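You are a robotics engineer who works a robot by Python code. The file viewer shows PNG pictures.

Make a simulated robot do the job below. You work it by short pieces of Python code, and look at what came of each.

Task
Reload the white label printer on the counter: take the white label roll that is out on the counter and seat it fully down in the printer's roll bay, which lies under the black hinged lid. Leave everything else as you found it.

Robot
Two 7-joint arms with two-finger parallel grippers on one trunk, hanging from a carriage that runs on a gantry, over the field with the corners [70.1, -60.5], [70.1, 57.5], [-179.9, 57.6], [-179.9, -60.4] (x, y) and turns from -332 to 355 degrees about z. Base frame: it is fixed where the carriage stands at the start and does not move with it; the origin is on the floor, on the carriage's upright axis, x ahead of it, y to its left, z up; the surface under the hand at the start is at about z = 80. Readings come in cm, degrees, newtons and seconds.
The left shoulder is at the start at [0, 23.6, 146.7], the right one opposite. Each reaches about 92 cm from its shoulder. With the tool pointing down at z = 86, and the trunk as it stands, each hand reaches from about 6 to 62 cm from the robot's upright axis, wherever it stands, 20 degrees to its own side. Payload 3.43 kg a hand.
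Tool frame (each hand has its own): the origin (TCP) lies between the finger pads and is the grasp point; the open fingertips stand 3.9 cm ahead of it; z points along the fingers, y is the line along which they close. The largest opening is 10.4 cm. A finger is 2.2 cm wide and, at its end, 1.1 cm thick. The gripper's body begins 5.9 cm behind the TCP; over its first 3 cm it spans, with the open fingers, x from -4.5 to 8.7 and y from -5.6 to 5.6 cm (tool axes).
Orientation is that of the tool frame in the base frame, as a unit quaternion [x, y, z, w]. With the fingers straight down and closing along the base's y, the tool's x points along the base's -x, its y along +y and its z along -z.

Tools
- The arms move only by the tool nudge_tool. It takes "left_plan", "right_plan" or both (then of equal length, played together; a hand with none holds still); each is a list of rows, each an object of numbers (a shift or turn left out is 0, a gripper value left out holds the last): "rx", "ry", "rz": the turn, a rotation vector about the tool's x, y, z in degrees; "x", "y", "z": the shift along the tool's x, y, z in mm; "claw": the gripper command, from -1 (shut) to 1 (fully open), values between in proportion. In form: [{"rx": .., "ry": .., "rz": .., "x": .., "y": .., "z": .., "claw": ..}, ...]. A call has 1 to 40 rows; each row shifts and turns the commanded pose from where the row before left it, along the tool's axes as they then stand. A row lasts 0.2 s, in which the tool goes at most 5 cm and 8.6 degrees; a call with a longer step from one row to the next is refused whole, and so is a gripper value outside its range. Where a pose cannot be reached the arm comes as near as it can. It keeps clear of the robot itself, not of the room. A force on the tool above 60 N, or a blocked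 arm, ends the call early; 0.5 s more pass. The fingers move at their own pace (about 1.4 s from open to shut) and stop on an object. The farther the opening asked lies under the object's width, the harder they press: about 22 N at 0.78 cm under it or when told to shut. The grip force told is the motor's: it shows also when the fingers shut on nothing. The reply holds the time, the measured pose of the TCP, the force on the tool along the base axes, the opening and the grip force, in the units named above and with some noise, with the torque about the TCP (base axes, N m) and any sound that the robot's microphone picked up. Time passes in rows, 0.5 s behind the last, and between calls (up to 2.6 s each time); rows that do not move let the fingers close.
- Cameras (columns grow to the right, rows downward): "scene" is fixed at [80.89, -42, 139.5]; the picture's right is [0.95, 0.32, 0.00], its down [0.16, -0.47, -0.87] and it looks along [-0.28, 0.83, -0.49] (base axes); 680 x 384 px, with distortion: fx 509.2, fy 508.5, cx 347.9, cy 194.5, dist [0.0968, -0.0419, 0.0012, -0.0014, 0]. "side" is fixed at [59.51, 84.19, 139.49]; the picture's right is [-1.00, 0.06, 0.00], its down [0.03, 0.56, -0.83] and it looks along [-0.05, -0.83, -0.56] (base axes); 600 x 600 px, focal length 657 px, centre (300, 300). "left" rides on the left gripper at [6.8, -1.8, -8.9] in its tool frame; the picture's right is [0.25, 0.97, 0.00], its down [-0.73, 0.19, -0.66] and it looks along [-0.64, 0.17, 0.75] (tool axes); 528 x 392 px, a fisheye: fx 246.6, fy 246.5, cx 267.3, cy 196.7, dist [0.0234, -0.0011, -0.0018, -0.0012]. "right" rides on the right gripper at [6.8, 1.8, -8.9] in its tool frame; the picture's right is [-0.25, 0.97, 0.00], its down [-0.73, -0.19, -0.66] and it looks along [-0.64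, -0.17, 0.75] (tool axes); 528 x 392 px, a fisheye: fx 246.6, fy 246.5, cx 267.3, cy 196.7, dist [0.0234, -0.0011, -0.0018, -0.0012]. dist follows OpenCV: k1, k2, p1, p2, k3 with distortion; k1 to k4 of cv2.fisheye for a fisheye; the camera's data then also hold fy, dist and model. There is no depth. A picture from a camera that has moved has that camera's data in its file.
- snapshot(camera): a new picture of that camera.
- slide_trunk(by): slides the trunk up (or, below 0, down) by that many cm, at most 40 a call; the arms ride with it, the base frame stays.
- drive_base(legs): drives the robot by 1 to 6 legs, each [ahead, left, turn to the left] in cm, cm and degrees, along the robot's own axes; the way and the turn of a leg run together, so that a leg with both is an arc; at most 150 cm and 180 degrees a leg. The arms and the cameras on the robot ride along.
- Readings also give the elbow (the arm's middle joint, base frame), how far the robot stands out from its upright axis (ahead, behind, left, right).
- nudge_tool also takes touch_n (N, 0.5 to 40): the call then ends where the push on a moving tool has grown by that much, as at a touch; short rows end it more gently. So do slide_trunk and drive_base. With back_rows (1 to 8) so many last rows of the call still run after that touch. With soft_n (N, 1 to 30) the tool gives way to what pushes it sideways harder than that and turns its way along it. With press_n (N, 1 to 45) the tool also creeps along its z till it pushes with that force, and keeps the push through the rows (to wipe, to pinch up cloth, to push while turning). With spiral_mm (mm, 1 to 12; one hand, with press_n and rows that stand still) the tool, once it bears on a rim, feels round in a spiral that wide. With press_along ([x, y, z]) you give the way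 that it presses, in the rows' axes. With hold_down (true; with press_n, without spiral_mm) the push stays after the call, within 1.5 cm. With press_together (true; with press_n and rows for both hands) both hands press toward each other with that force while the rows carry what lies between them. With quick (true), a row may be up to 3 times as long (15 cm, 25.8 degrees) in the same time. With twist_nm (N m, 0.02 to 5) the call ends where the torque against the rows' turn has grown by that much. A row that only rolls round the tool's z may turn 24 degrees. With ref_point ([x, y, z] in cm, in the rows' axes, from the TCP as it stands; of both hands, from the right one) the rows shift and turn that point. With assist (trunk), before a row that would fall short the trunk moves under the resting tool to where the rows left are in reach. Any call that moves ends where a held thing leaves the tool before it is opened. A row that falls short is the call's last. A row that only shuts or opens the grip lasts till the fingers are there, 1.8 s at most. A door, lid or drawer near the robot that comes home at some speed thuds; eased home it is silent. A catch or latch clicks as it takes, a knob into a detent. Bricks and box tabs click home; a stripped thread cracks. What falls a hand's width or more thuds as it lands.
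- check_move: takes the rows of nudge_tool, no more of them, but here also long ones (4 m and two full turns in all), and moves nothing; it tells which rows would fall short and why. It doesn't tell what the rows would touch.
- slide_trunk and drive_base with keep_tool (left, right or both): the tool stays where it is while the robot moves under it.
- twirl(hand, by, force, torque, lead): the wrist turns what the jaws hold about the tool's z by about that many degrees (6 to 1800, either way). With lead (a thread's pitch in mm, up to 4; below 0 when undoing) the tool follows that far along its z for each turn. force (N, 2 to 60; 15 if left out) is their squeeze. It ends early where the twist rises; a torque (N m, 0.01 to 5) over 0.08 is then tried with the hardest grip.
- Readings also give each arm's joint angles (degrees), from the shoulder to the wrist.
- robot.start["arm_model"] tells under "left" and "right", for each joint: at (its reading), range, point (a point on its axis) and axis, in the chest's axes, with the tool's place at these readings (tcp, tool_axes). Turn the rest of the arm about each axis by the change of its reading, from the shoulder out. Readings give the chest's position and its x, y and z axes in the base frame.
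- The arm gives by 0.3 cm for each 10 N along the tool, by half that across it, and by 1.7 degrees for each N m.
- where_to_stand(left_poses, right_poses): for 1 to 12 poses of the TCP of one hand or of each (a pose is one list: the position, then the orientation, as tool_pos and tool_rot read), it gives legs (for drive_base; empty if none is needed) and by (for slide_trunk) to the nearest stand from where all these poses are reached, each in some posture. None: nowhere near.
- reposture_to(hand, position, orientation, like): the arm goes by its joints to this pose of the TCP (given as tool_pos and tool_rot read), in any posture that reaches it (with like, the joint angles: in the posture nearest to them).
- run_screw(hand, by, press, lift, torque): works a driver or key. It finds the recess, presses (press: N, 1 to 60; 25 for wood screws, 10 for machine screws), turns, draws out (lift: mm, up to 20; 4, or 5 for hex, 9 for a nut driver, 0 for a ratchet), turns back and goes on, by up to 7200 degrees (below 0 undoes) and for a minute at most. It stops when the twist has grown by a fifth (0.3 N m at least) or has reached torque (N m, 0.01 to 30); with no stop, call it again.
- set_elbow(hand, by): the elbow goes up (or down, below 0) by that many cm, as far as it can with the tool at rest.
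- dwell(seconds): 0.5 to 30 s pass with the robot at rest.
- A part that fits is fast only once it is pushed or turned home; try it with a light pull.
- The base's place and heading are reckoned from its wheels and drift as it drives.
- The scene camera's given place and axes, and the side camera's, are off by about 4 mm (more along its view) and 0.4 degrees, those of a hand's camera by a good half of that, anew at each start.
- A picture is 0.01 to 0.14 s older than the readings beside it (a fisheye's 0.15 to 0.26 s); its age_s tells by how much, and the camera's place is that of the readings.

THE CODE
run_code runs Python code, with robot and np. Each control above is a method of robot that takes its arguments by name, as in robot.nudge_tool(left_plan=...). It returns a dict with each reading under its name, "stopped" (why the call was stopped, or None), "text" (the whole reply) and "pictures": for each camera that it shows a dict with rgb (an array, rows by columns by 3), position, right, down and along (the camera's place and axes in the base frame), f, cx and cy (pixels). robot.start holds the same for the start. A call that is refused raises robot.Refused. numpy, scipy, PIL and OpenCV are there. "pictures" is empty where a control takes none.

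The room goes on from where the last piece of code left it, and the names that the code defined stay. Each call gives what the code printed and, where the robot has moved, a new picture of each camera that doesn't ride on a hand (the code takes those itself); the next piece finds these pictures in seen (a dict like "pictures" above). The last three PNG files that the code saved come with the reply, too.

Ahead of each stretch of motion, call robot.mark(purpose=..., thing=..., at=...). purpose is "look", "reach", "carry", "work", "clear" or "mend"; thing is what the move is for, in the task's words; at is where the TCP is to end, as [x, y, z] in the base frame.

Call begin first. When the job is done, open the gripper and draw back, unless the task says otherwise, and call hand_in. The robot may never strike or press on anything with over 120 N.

Request:
begin()

```text
The code runs in /workdir/runs/start0.
clock: 0.0
left_tool_pos: [48.64, 36.19, 105.53]
left_tool_rot: [0.0, 1.0, 0.0, 0.0]
left_force: [-0.2, 0.2, -0.2]
left_wrist_torque: [0.01, -0.04, 0.01]
left_grip_width: 10.39
left_grasp_force: 0.1
left_joint angles: [14.5, 14.8, 7.6, 87.8, 124.2, 142.4, 109.7]
left_elbow: [13.09, 27.25, 117.66]
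right_tool_pos: [47.62, 1.68, 112.5]
right_tool_rot: [0.0, 1.0, 0.0, 0.0]
right_force: [-0.4, -0.7, 0.2]
right_wrist_torque: [0.0, 0.0, 0.02]
right_grip_width: 10.4
right_grasp_force: 0.1
right_joint angles: [-28.0, 30.9, -5.0, 91.5, 108.0, 161.6, 136.0]
right_elbow: [16.7, -14.44, 119.98]
trunk travel left (down, up): [-48.0, 16.0]
robot x, y, heading: [-0.42, 0.19, 0.3]
stands out: [54.7, 9.8, 42.8, 33.2]
chest position: [-0.01, 0.03, 146.59]
chest axes: [[1.0, 0.0, 0.0], [0.0, 1.0, 0.0], [0.0, 0.0, 1.0]]
at 0 s; pictures: scene, side
```

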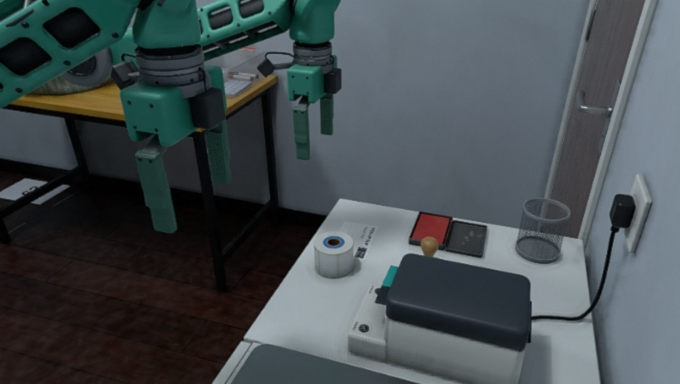

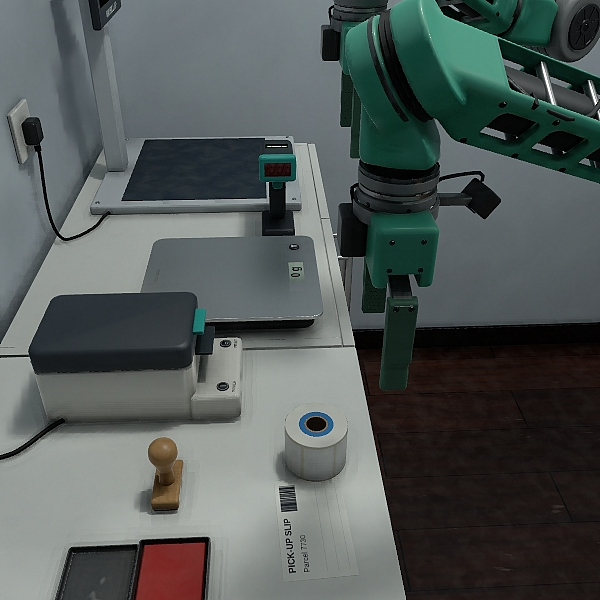

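```python
from PIL import Image
import cv2, json
print(robot.start.keys())
print(robot.start['pictures'].keys())
P={}
for c in ['scene','side','left','right']:
    r=robot.snapshot(camera=c)
    P[c]=r['pictures'][c]
    print(c,{k:v for k,v in P[c].items() if k!='rgb'})
    Image.fromarray(P[c]['rgb']).save(f'/workdir/runs/start0/s0_{c}.png')
def crop(p,box,s,name):
    im=Image.fromarray(p['rgb']).crop(box)
    im=im.resize((im.width*s,im.height*s),Image.BICUBIC); im.save(name)
crop(P['left'],(0,0,528,392),2,'a.png')
crop(P['right'],(0,0,528,392),2,'b.png')
crop(P['side'],(0,270,380,520),3,'c.png')
print(robot.start['arm_model'])
```

```text
dict_keys(['stopped', 'text', 'clock', 'left_tool_pos', 'left_tool_rot', 'left_force', 'left_wrist_torque', 'left_grip_width', 'left_grasp_force', 'left_joint angles', 'left_elbow', 'right_tool_pos', 'right_tool_rot', 'right_force', 'right_wrist_torque', 'right_grip_width', 'right_grasp_force', 'right_joint angles', 'right_elbow', 'trunk travel left (down, up)', 'robot x, y, heading', 'stands out', 'chest position', 'chest axes', 'pictures', 'arm_model'])
dict_keys(['scene', 'right', 'left', 'side'])
scene {'position': array([ 80.89, -42.  , 139.5 ]), 'right': array([0.9487, 0.3162, 0.    ]), 'down': array([ 0.1554, -0.4664, -0.8708]), 'along': array([-0.2753,  0.8262, -0.4916]), 'f': 509.2, 'cx': 347.9, 'cy': 194.5, 'fy': 508.5, 'dist': array([ 0.0968, -0.0419,  0.0012, -0.0014,  0.    ]), 'model': 'radial', 'age_s': 0.082}
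side {'position': array([ 59.51,  84.19, 139.49]), 'right': array([-0.9983,  0.0577,  0.    ]), 'down': array([ 0.0324,  0.5607, -0.8274]), 'along': array([-0.0477, -0.826 , -0.5617]), 'f': 657.0, 'cx': 300.0, 'cy': 300.0, 'age_s': 0.061}
left {'position': array([ 41.95,  34.47, 114.42]), 'right': array([-2.530e-01,  9.675e-01,  2.000e-04]), 'down': array([0.7295, 0.1905, 0.6569]), 'along': array([ 0.6355,  0.1664, -0.754 ]), 'f': 246.6, 'cx': 267.3, 'cy': 196.7, 'fy': 246.5, 'dist': array([ 0.0234, -0.0011, -0.0018, -0.0012]), 'model': 'fisheye', 'age_s': 0.194}
right {'position': array([ 40.82,   3.64, 121.35]), 'right': array([2.535e-01, 9.673e-01, 8.000e-04]), 'down': array([ 0.7296, -0.1917,  0.6564]), 'along': array([ 0.6351, -0.1658, -0.7544]), 'f': 246.6, 'cx': 267.3, 'cy': 196.7, 'fy': 246.5, 'dist': array([ 0.0234, -0.0011, -0.0018, -0.0012]), 'model': 'fisheye', 'age_s': 0.189}
{'left': {'at': [14.54, 14.78, 7.56, 87.79, 124.25, 142.4, 109.71], 'range': [[-107.0, 107.0], [-66.0, 124.0], [-26.0, 95.0], [2.0, 147.0], [-164.0, 164.0], [-164.0, 164.0], [-172.0, 172.0]], 'point': [[0.0, 23.59, 10.28], [0.0, 23.59, 0.0], [3.99, 24.63, -15.63], [13.3, 27.04, -29.16], [25.5, 30.21, -28.54], [48.78, 36.24, -19.73], [48.78, 36.24, -26.73]], 'axis': [[0.0, 0.0, 1.0], [0.251, -0.968, 0.0], [0.251, -0.968, 0.0], [0.251, -0.968, 0.0], [-0.9089, -0.2357, -0.344], [-0.8153, 0.292, 0.5], [-0.0001, 0.0001, 1.0]], 'slides': [False, False, False, False, False, False, False], 'tcp': [48.78, 36.24, -41.18], 'tool_axes': [[-1.0, -0.0001, -0.0001], [-0.0001, 1.0, -0.0001], [0.0001, -0.0001, -1.0]]}, 'right': {'at': [-27.98, 30.89, -4.97, 91.54, 107.98, 161.56, 135.96], 'range': [[-107.0, 107.0], [-66.0, 124.0], [-26.0, 95.0], [2.0, 147.0], [-164.0, 164.0], [-164.0, 164.0], [-172.0, 172.0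]], 'point': [[0.0, -23.59, 10.28], [0.0, -23.59, 0.0], [7.33, -19.7, -13.87], [16.55, -14.8, -26.78], [27.53, -8.97, -24.55], [47.59, 1.69, -12.74], [47.59, 1.69, -19.74]], 'axis': [[0.0, 0.0, -1.0], [0.4692, -0.8831, 0.0], [0.4692, -0.8831, 0.0], [0.4692, -0.8831, 0.0], [0.7836, 0.4163, 0.4612], [0.602, 0.6225, -0.5001], [0.0001, 0.0, -1.0]], 'slides': [False, False, False, False, False, False, False], 'tcp': [47.59, 1.69, -34.19], 'tool_axes': [[-1.0, 0.0, -0.0001], [0.0, 1.0, 0.0], [0.0001, 0.0, -1.0]]}}
at 0 s; pictures: a.png, b.png, c.png
```

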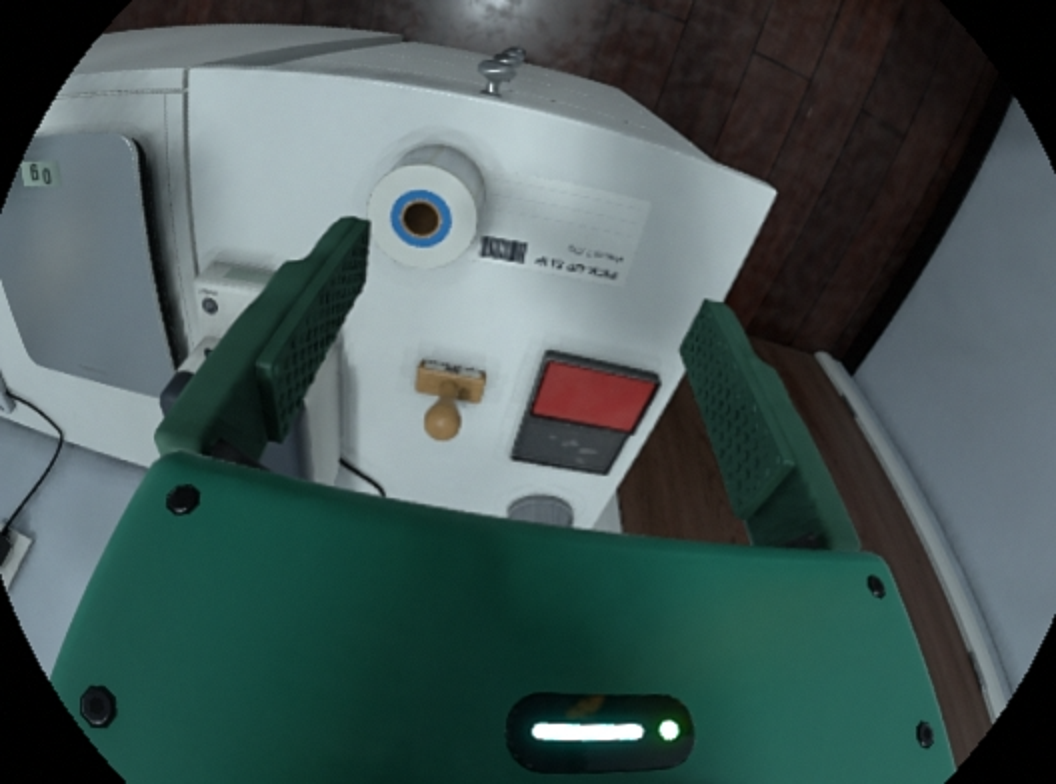

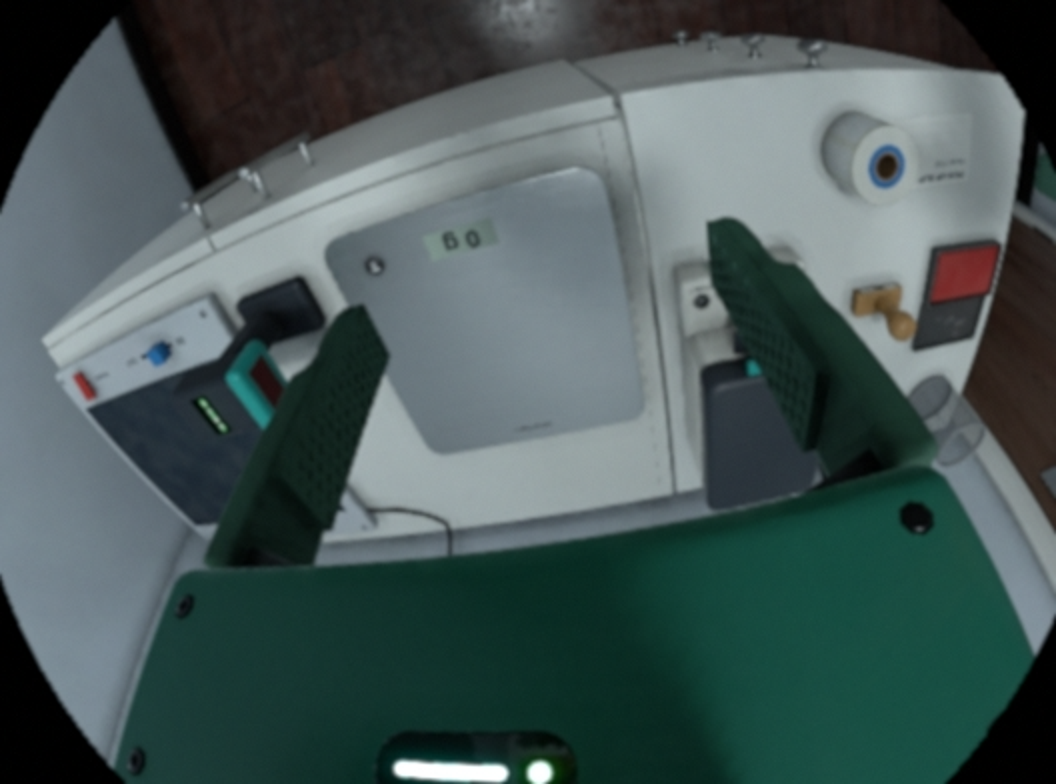

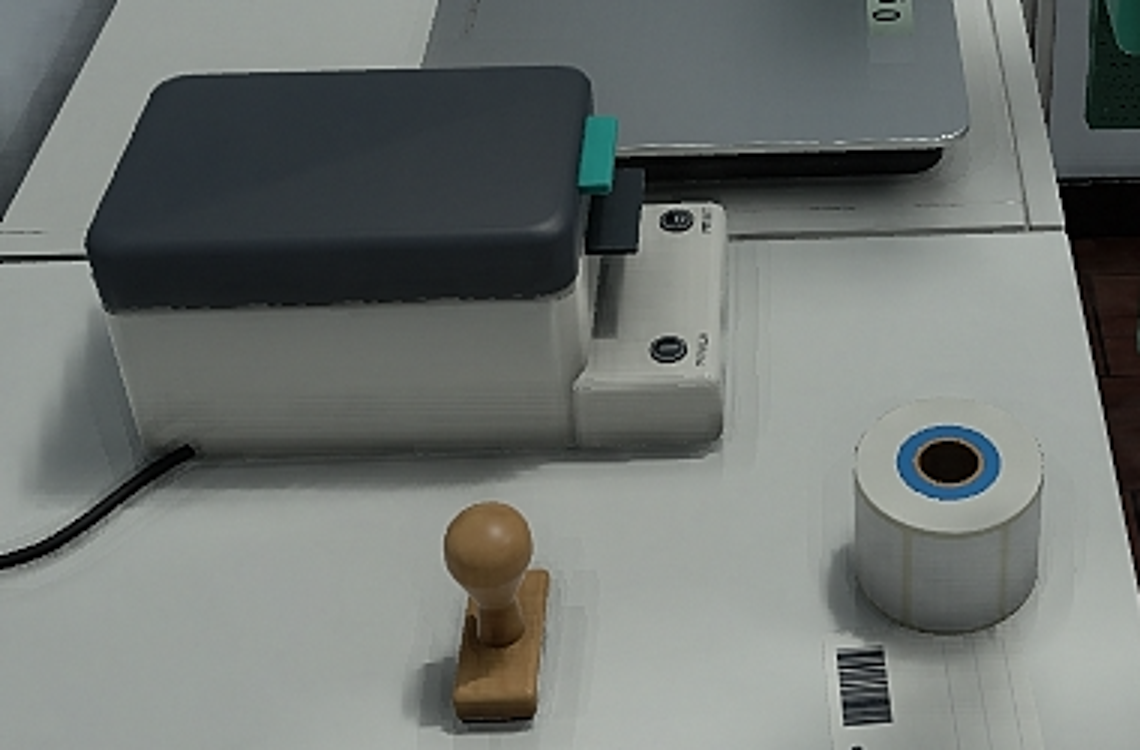

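```python
def ray(p,u,v):
    K=np.array([[p['f'],0,p['cx']],[0,p.get('fy',p['f']),p['cy']],[0,0,1.]])
    pt=np.array([[[u,v]]],float)
    m=p.get('model')
    if m=='fisheye': n=cv2.fisheye.undistortPoints(pt,K,np.array(p['dist'],float))[0,0]
    elif m=='radial': n=cv2.undistortPoints(pt,K,np.array(p['dist'],float))[0,0]
    else: n=np.array([(u-p['cx'])/p['f'],(v-p['cy'])/p['f']])
    d=n[0]*np.array(p['right'])+n[1]*np.array(p['down'])+np.array(p['along'])
    return np.array(p['position'],float),d/np.linalg.norm(d)
def proj(p,X):
    X=np.atleast_2d(np.array(X,float))-np.array(p['position'])
    C=np.stack([X@np.array(p['right']),X@np.array(p['down']),X@np.array(p['along'])],1)
    K=np.array([[p['f'],0,p['cx']],[0,p.get('fy',p['f']),p['cy']],[0,0,1.]])
    m=p.get('model')
    if m=='fisheye':
        r=np.hypot(C[:,0],C[:,1]);th=np.arctan2(r,C[:,2]);k=p['dist']
        td=th*(1+k[0]*th**2+k[1]*th**4+k[2]*th**6+k[3]*th**8)
        return np.stack([K[0,0]*td*C[:,0]/r+K[0,2],K[1,1]*td*C[:,1]/r+K[1,2]],1)
    d=np.array(p['dist'],float) if m=='radial' else np.zeros(5)
    return cv2.projectPoints(C.reshape(-1,1,3),np.zeros(3),np.zeros(3),K,d)[0][:,0]
def onz(p,u,v,z):
    o,d=ray(p,u,v); return o+d*(z-o[2])/d[2]
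def tri(*obs):
    A=np.zeros((3,3));b=np.zeros(3);R=[]
    for p,u,v in obs:
        o,d=ray(p,u,v);M=np.eye(3)-np.outer(d,d);A+=M;b+=M@o;R.append((o,M))
    X=np.linalg.solve(A,b)
    return X.round(2),[round(float(np.linalg.norm(M@(X-o))),2) for o,M in R]
from PIL import ImageDraw
def crop(p,box,s,name,grid=10,pts=None,gain=1.0,gamma=1.0):
    a=p['rgb'].astype(float)/255
    a=np.clip((a*gain)**gamma,0,1)
    im=Image.fromarray((a*255).astype(np.uint8)).crop(box)
    im=im.resize((im.width*s,im.height*s),Image.BICUBIC)
    d=ImageDraw.Draw(im)
    if grid:
        for u in range((box[0]//grid+1)*grid,box[2],grid):
            x=(u-box[0]+.5)*s; d.line([x,0,x,6],fill=(255,255,0)); d.text((x-8,7),str(u),fill=(255,255,0))
        for v in range((box[1]//grid+1)*grid,box[3],grid):
            y=(v-box[1]+.5)*s; d.line([0,y,6,y],fill=(255,255,0)); d.text((8,y-5),str(v),fill=(255,255,0))
    if pts is not None:
        for u,v in proj(p,pts):
            x=(u-box[0]+.5)*s;y=(v-box[1]+.5)*s
            d.ellipse([x-2,y-2,x+2,y+2],fill=(255,0,255))
    im.save(name)
crop(P['scene'],(300,220,560,384),5,'a.png',gamma=0.7)
crop(P['side'],(150,280,260,430),8,'b.png',gamma=0.7)
crop(P['scene'],(335,250,425,370),9,'c.png',gamma=0.7)
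```

```text
at 0 s; pictures: a.png, b.png, c.png
```

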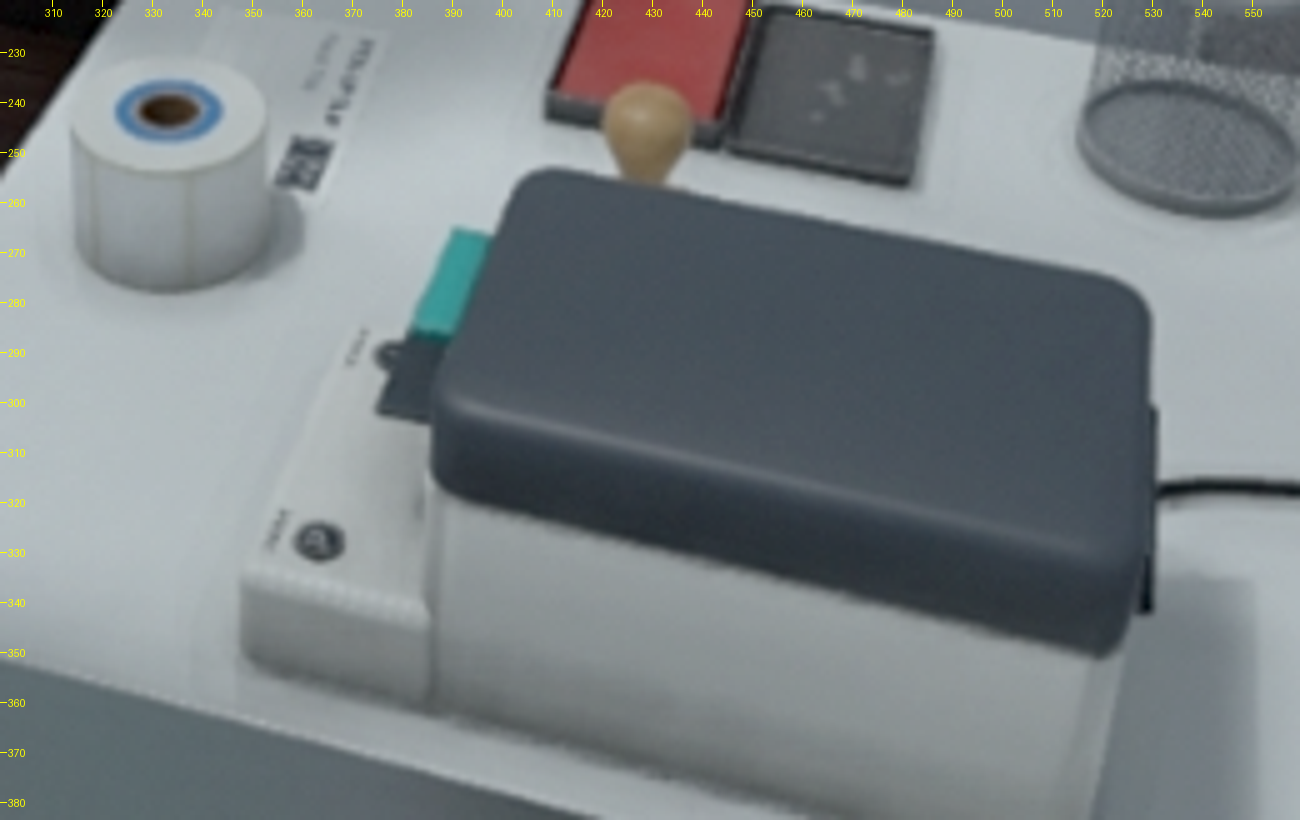

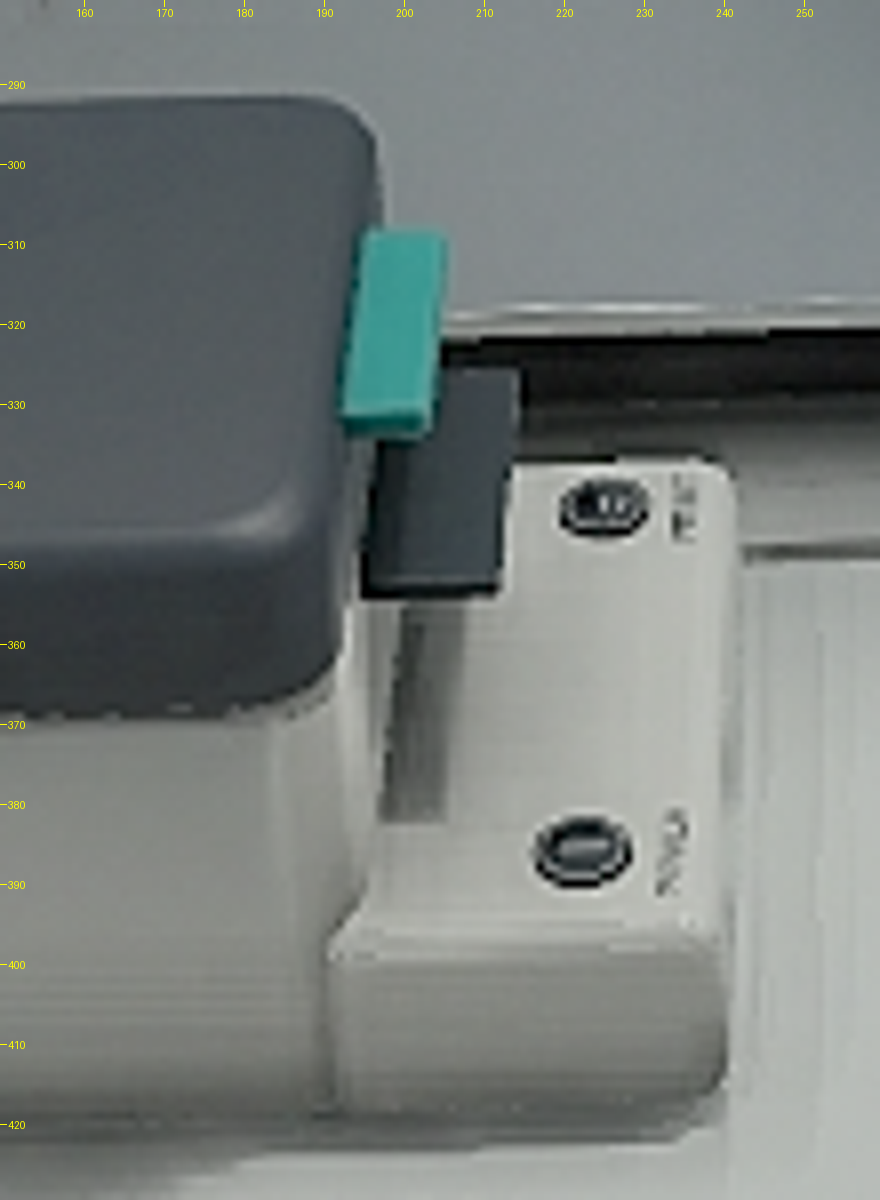

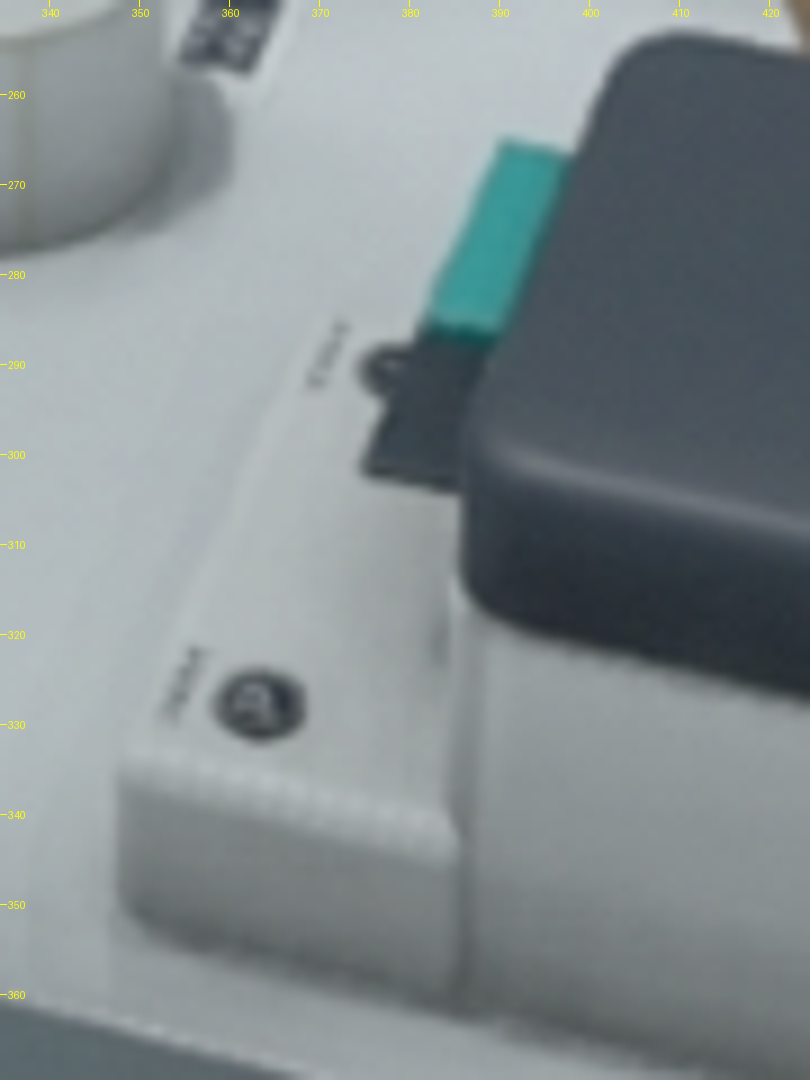

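```python
S,D,L,R=P['scene'],P['side'],P['left'],P['right']
print('roll top',tri((S,333,241.3),(D,316,423.6)), tri((S,333,241.3),(D,316,423.6),(L,210.3,108.5),(R,443,82.5)))
print('print btn',tri((S,363.4,327.8),(D,225,343)),tri((S,363.4,327.8),(D,225,343),(L,104.5,152),(R,350.5,150)))
print('power btn',tri((S,379,290.7),(D,222.3,385.8)))
print('teal front -y top',tri((S,382,284.5),(D,205.3,308.3)))
print('teal front +y top',tri((S,390,264.8),(D,203.3,331)))
print('dark front -y top',tri((S,374.5,301),(D,214.5,325.5)))
print('stamp knob',tri((S,428.7,245),(D,162.5,452)), tri((S,428.7,245),(D,162.5,452),(L,221,211)))
for z in (80,):
    print('roll base near side', onz(D,316,481,z), 'scene', onz(S,333,278,z))
    print('printer base side', onz(D,48,421,z),onz(D,190,419,z),onz(D,240,417,z))
    print('printer base scene', onz(S,349,353,z),onz(S,386,362,z),onz(S,470,381,z))
    print('counter corner',onz(S,341,198,z),onz(S,582,238,z),onz(D,355,346,z),onz(D,405,598,z),onz(D,0,357,z))
crop(D,(0,270,260,450),5,'a.png',gamma=0.7)
crop(D,(270,385,365,495),8,'b.png',gamma=0.8)
crop(S,(480,250,560,384),7,'c.png',gamma=0.6)
```

```text
roll top (array([54.25, 30.4 , 85.99]), [0.36, 0.36]) (array([54.16, 30.27, 85.76]), [0.41, 0.41, 0.2, 0.28])
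print btn (array([65.36, 12.86, 84.36]), [0.28, 0.28]) (array([65.26, 12.89, 84.09]), [0.28, 0.42, 0.37, 0.2])
power btn (array([65.36, 21.66, 84.42]), [0.29, 0.29])
teal front -y top (array([67.39, 14.85, 91.57]), [0.21, 0.21])
teal front +y top (array([67.34, 19.72, 91.6 ]), [0.2, 0.2])
dark front -y top (array([66.46, 14.46, 88.53]), [0.22, 0.22])
stamp knob (array([71.1 , 34.28, 86.46]), [0.29, 0.29]) (array([70.99, 34.26, 86.27]), [0.23, 0.43, 0.32])
roll base near side [54.75726781 33.70431375 80.        ] scene [54.8515487  27.49631963 80.        ]
printer base side [87.93332419 22.13535512 80.        ] [69.98662042 22.81562668 80.        ] [63.64121329 22.82282707 80.        ]
printer base scene [63.26877751 11.44450471 80.        ] [69.0465549  11.55090998 80.        ] [81.23775049 12.12130495 80.        ]
counter corner [46.5616605  55.89727375 80.        ] [98.451948   56.01531137 80.        ] [47.1245704   9.11953727 80.        ] [47.28490469 48.47921993 80.        ] [98.10256425  8.71492132 80.        ]
at 0 s; pictures: a.png, b.png, c.png
```

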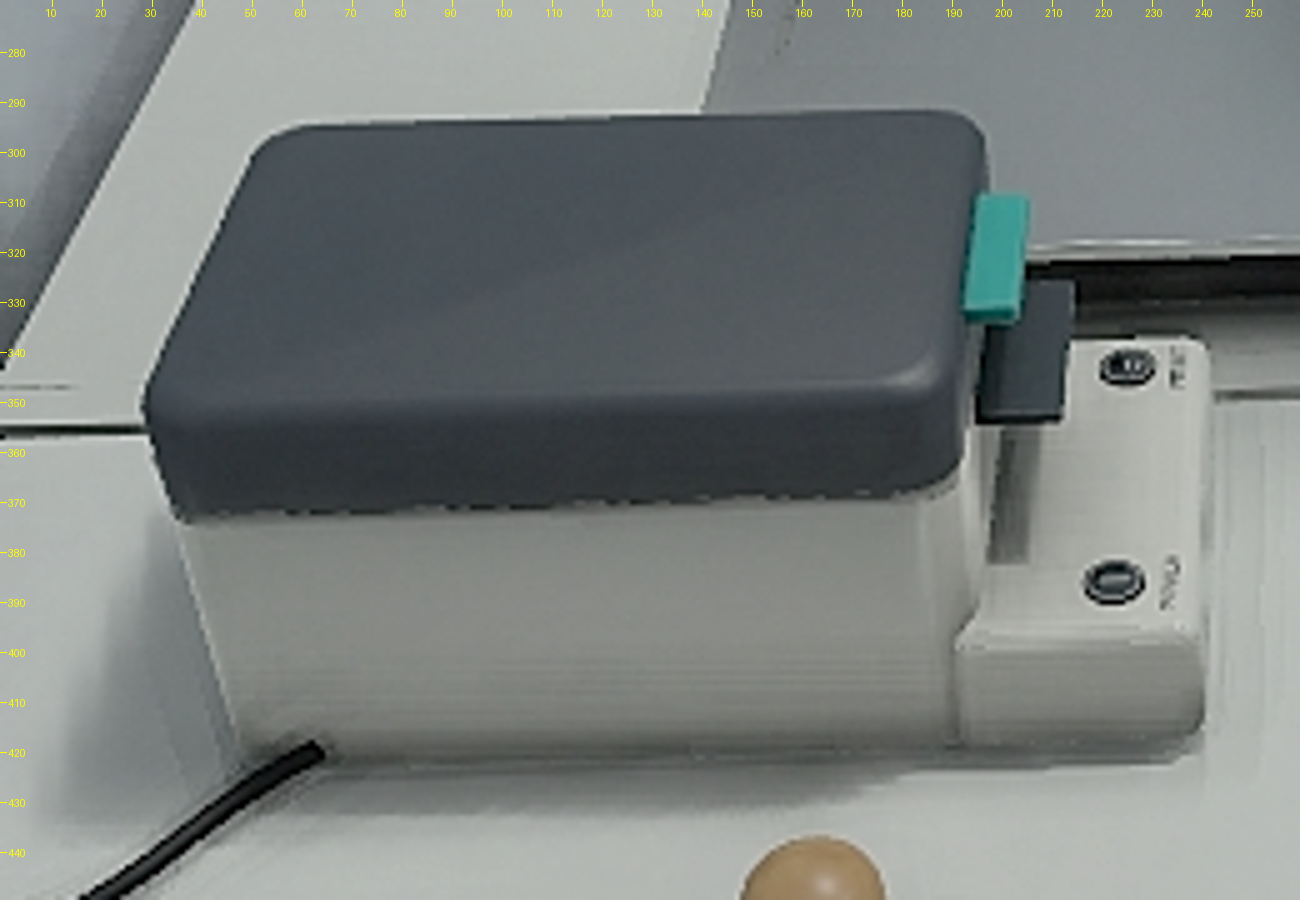

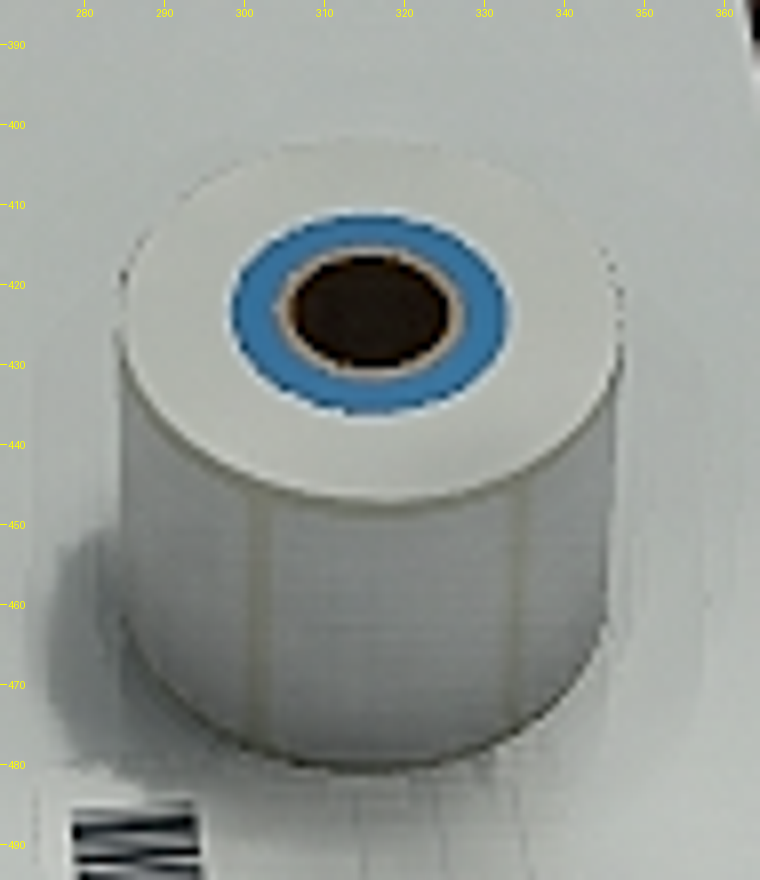

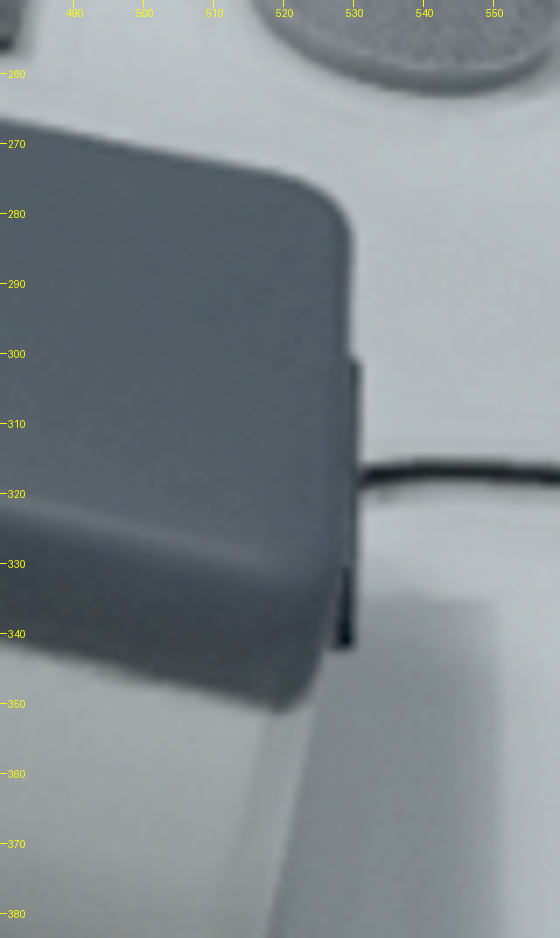

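```python
from scipy.spatial.transform import Rotation as Rot
st=robot.start
def toolpts(pos,quat,pts):
    return np.array(pos)+Rot.from_quat(quat).apply(np.array(pts,float))
fp=[[sx*1.1,sy*w,3.9] for sx in(-1,1) for sy in(-1,1) for w in (5.2,6.3)]+[[0,0,0],[6.8,-1.8,-8.9],[8.7,0,-5.9],[-4.5,0,-5.9]]
Lp=toolpts(st['left_tool_pos'],st['left_tool_rot'],fp)
fp2=[[a,-b,c] for a,b,c in fp]
Rp=toolpts(st['right_tool_pos'],st['right_tool_rot'],fp2)
crop(D,(310,0,520,400),3,'a.png',grid=20,pts=np.vstack([Lp,Rp]),gamma=0.6)
crop(S,(100,20,360,250),5,'b.png',grid=20,pts=np.vstack([Lp,Rp]),gamma=0.6)
def ony(p,u,v,y):
    o,d=ray(p,u,v); return (o+d*(y-o[1])/d[1]).round(2)
print('lid bottom side',ony(D,37,374,22.8),ony(D,100,371.5,22.8),ony(D,180,369,22.8))
print('lid bottom scene',ony(S,395,320.3,11.7),ony(S,515,350.5,11.7))
print('hinge scene',ony(S,528.5,341,13.2),ony(S,528.5,341,12.7),ony(S,530,301,21.3),ony(S,530,301,21.8))
print('teal',ony(D,192.3,331.2,19.72),ony(D,203.3,331,19.72),ony(D,203,334,19.72),ony(D,192.3,334,19.72))
print('dark',ony(D,194.7,352.5,20.1),ony(D,212,352.5,20.1),ony(D,212,354.3,20.1))
print('lid top edge',ony(D,100,350,22.3),ony(D,100,293.7,12.3),ony(S,460,314,12.2),ony(S,460,262.5,22.3))
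```

```text
lid bottom side [87.28 22.8  88.34] [79.89 22.8  88.36] [70.41 22.8  88.29]
lid bottom scene [70.02 11.7  88.35] [86.2 11.7 88.1]
hinge scene [87.72 13.2  88.87] [87.66 12.7  89.33] [87.76 21.3  89.01] [87.82 21.8  88.61]
teal [68.87 19.72 91.59] [67.55 19.72 91.56] [67.62 19.72 91.11] [68.91 19.72 91.16]
dark [68.83 20.1  88.59] [66.71 20.1  88.49] [66.73 20.1  88.2 ]
lid top edge [79.5  22.3  91.22] [81.18 12.3  92.6 ] [78.68 12.2  91.67] [77.27 22.3  92.65]
at 0 s; pictures: a.png, b.png
```

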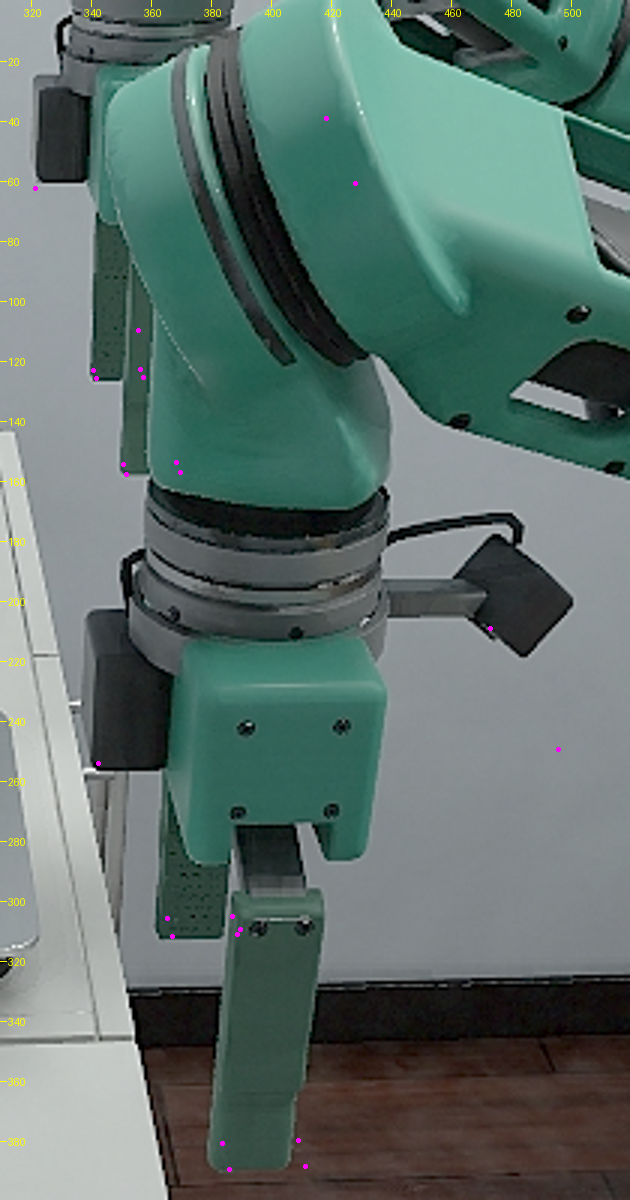

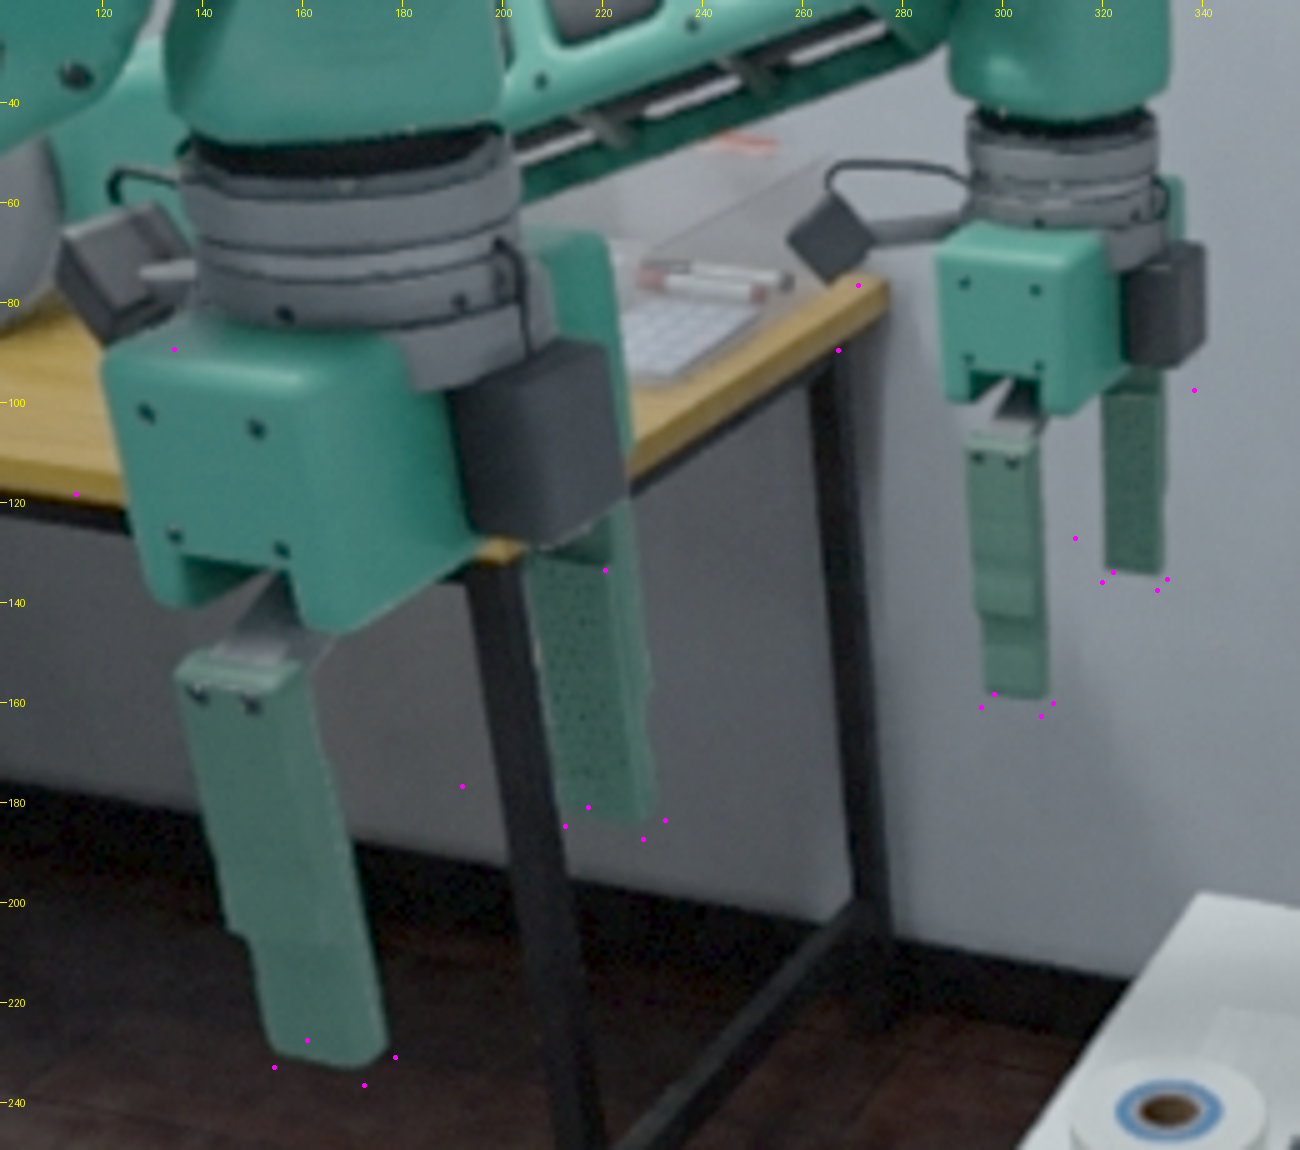

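```python
crop(L,(80,60,400,250),4,'a.png',grid=10,gamma=0.8)
crop(R,(280,20,520,270),5,'b.png',grid=10,gamma=0.8)
crop(D,(40,430,420,600),4,'c.png',grid=10,gamma=0.8)
def blob(p,box,fn):
    a=p['rgb'][box[1]:box[3],box[0]:box[2]].astype(float)
    m=fn(a).astype(np.uint8)
    cs,_=cv2.findContours(cv2.resize(m,None,fx=1,fy=1),cv2.RETR_EXTERNAL,cv2.CHAIN_APPROX_NONE)
    c=max(cs,key=cv2.contourArea); f=np.zeros_like(m); cv2.drawContours(f,[cv2.convexHull(c)],-1,1,-1)
    v,u=np.nonzero(f); return round(u.mean()+box[0],2),round(v.mean()+box[1],2),len(u)
blue=lambda a:(a[...,2]-a[...,0]>35)
print(blob(S,(315,230,350,255),blue),blob(D,(290,405,340,445),blue),blob(L,(190,90,230,130),blue),blob(R,(425,65,460,100),blue))
```

```text
(np.float64(333.35), np.float64(241.89), 242) (np.float64(315.85), np.float64(423.82), 707) (np.float64(210.24), np.float64(108.78), 777) (np.float64(442.84), np.float64(82.85), 345)
at 0 s; pictures: a.png, b.png, c.png
```

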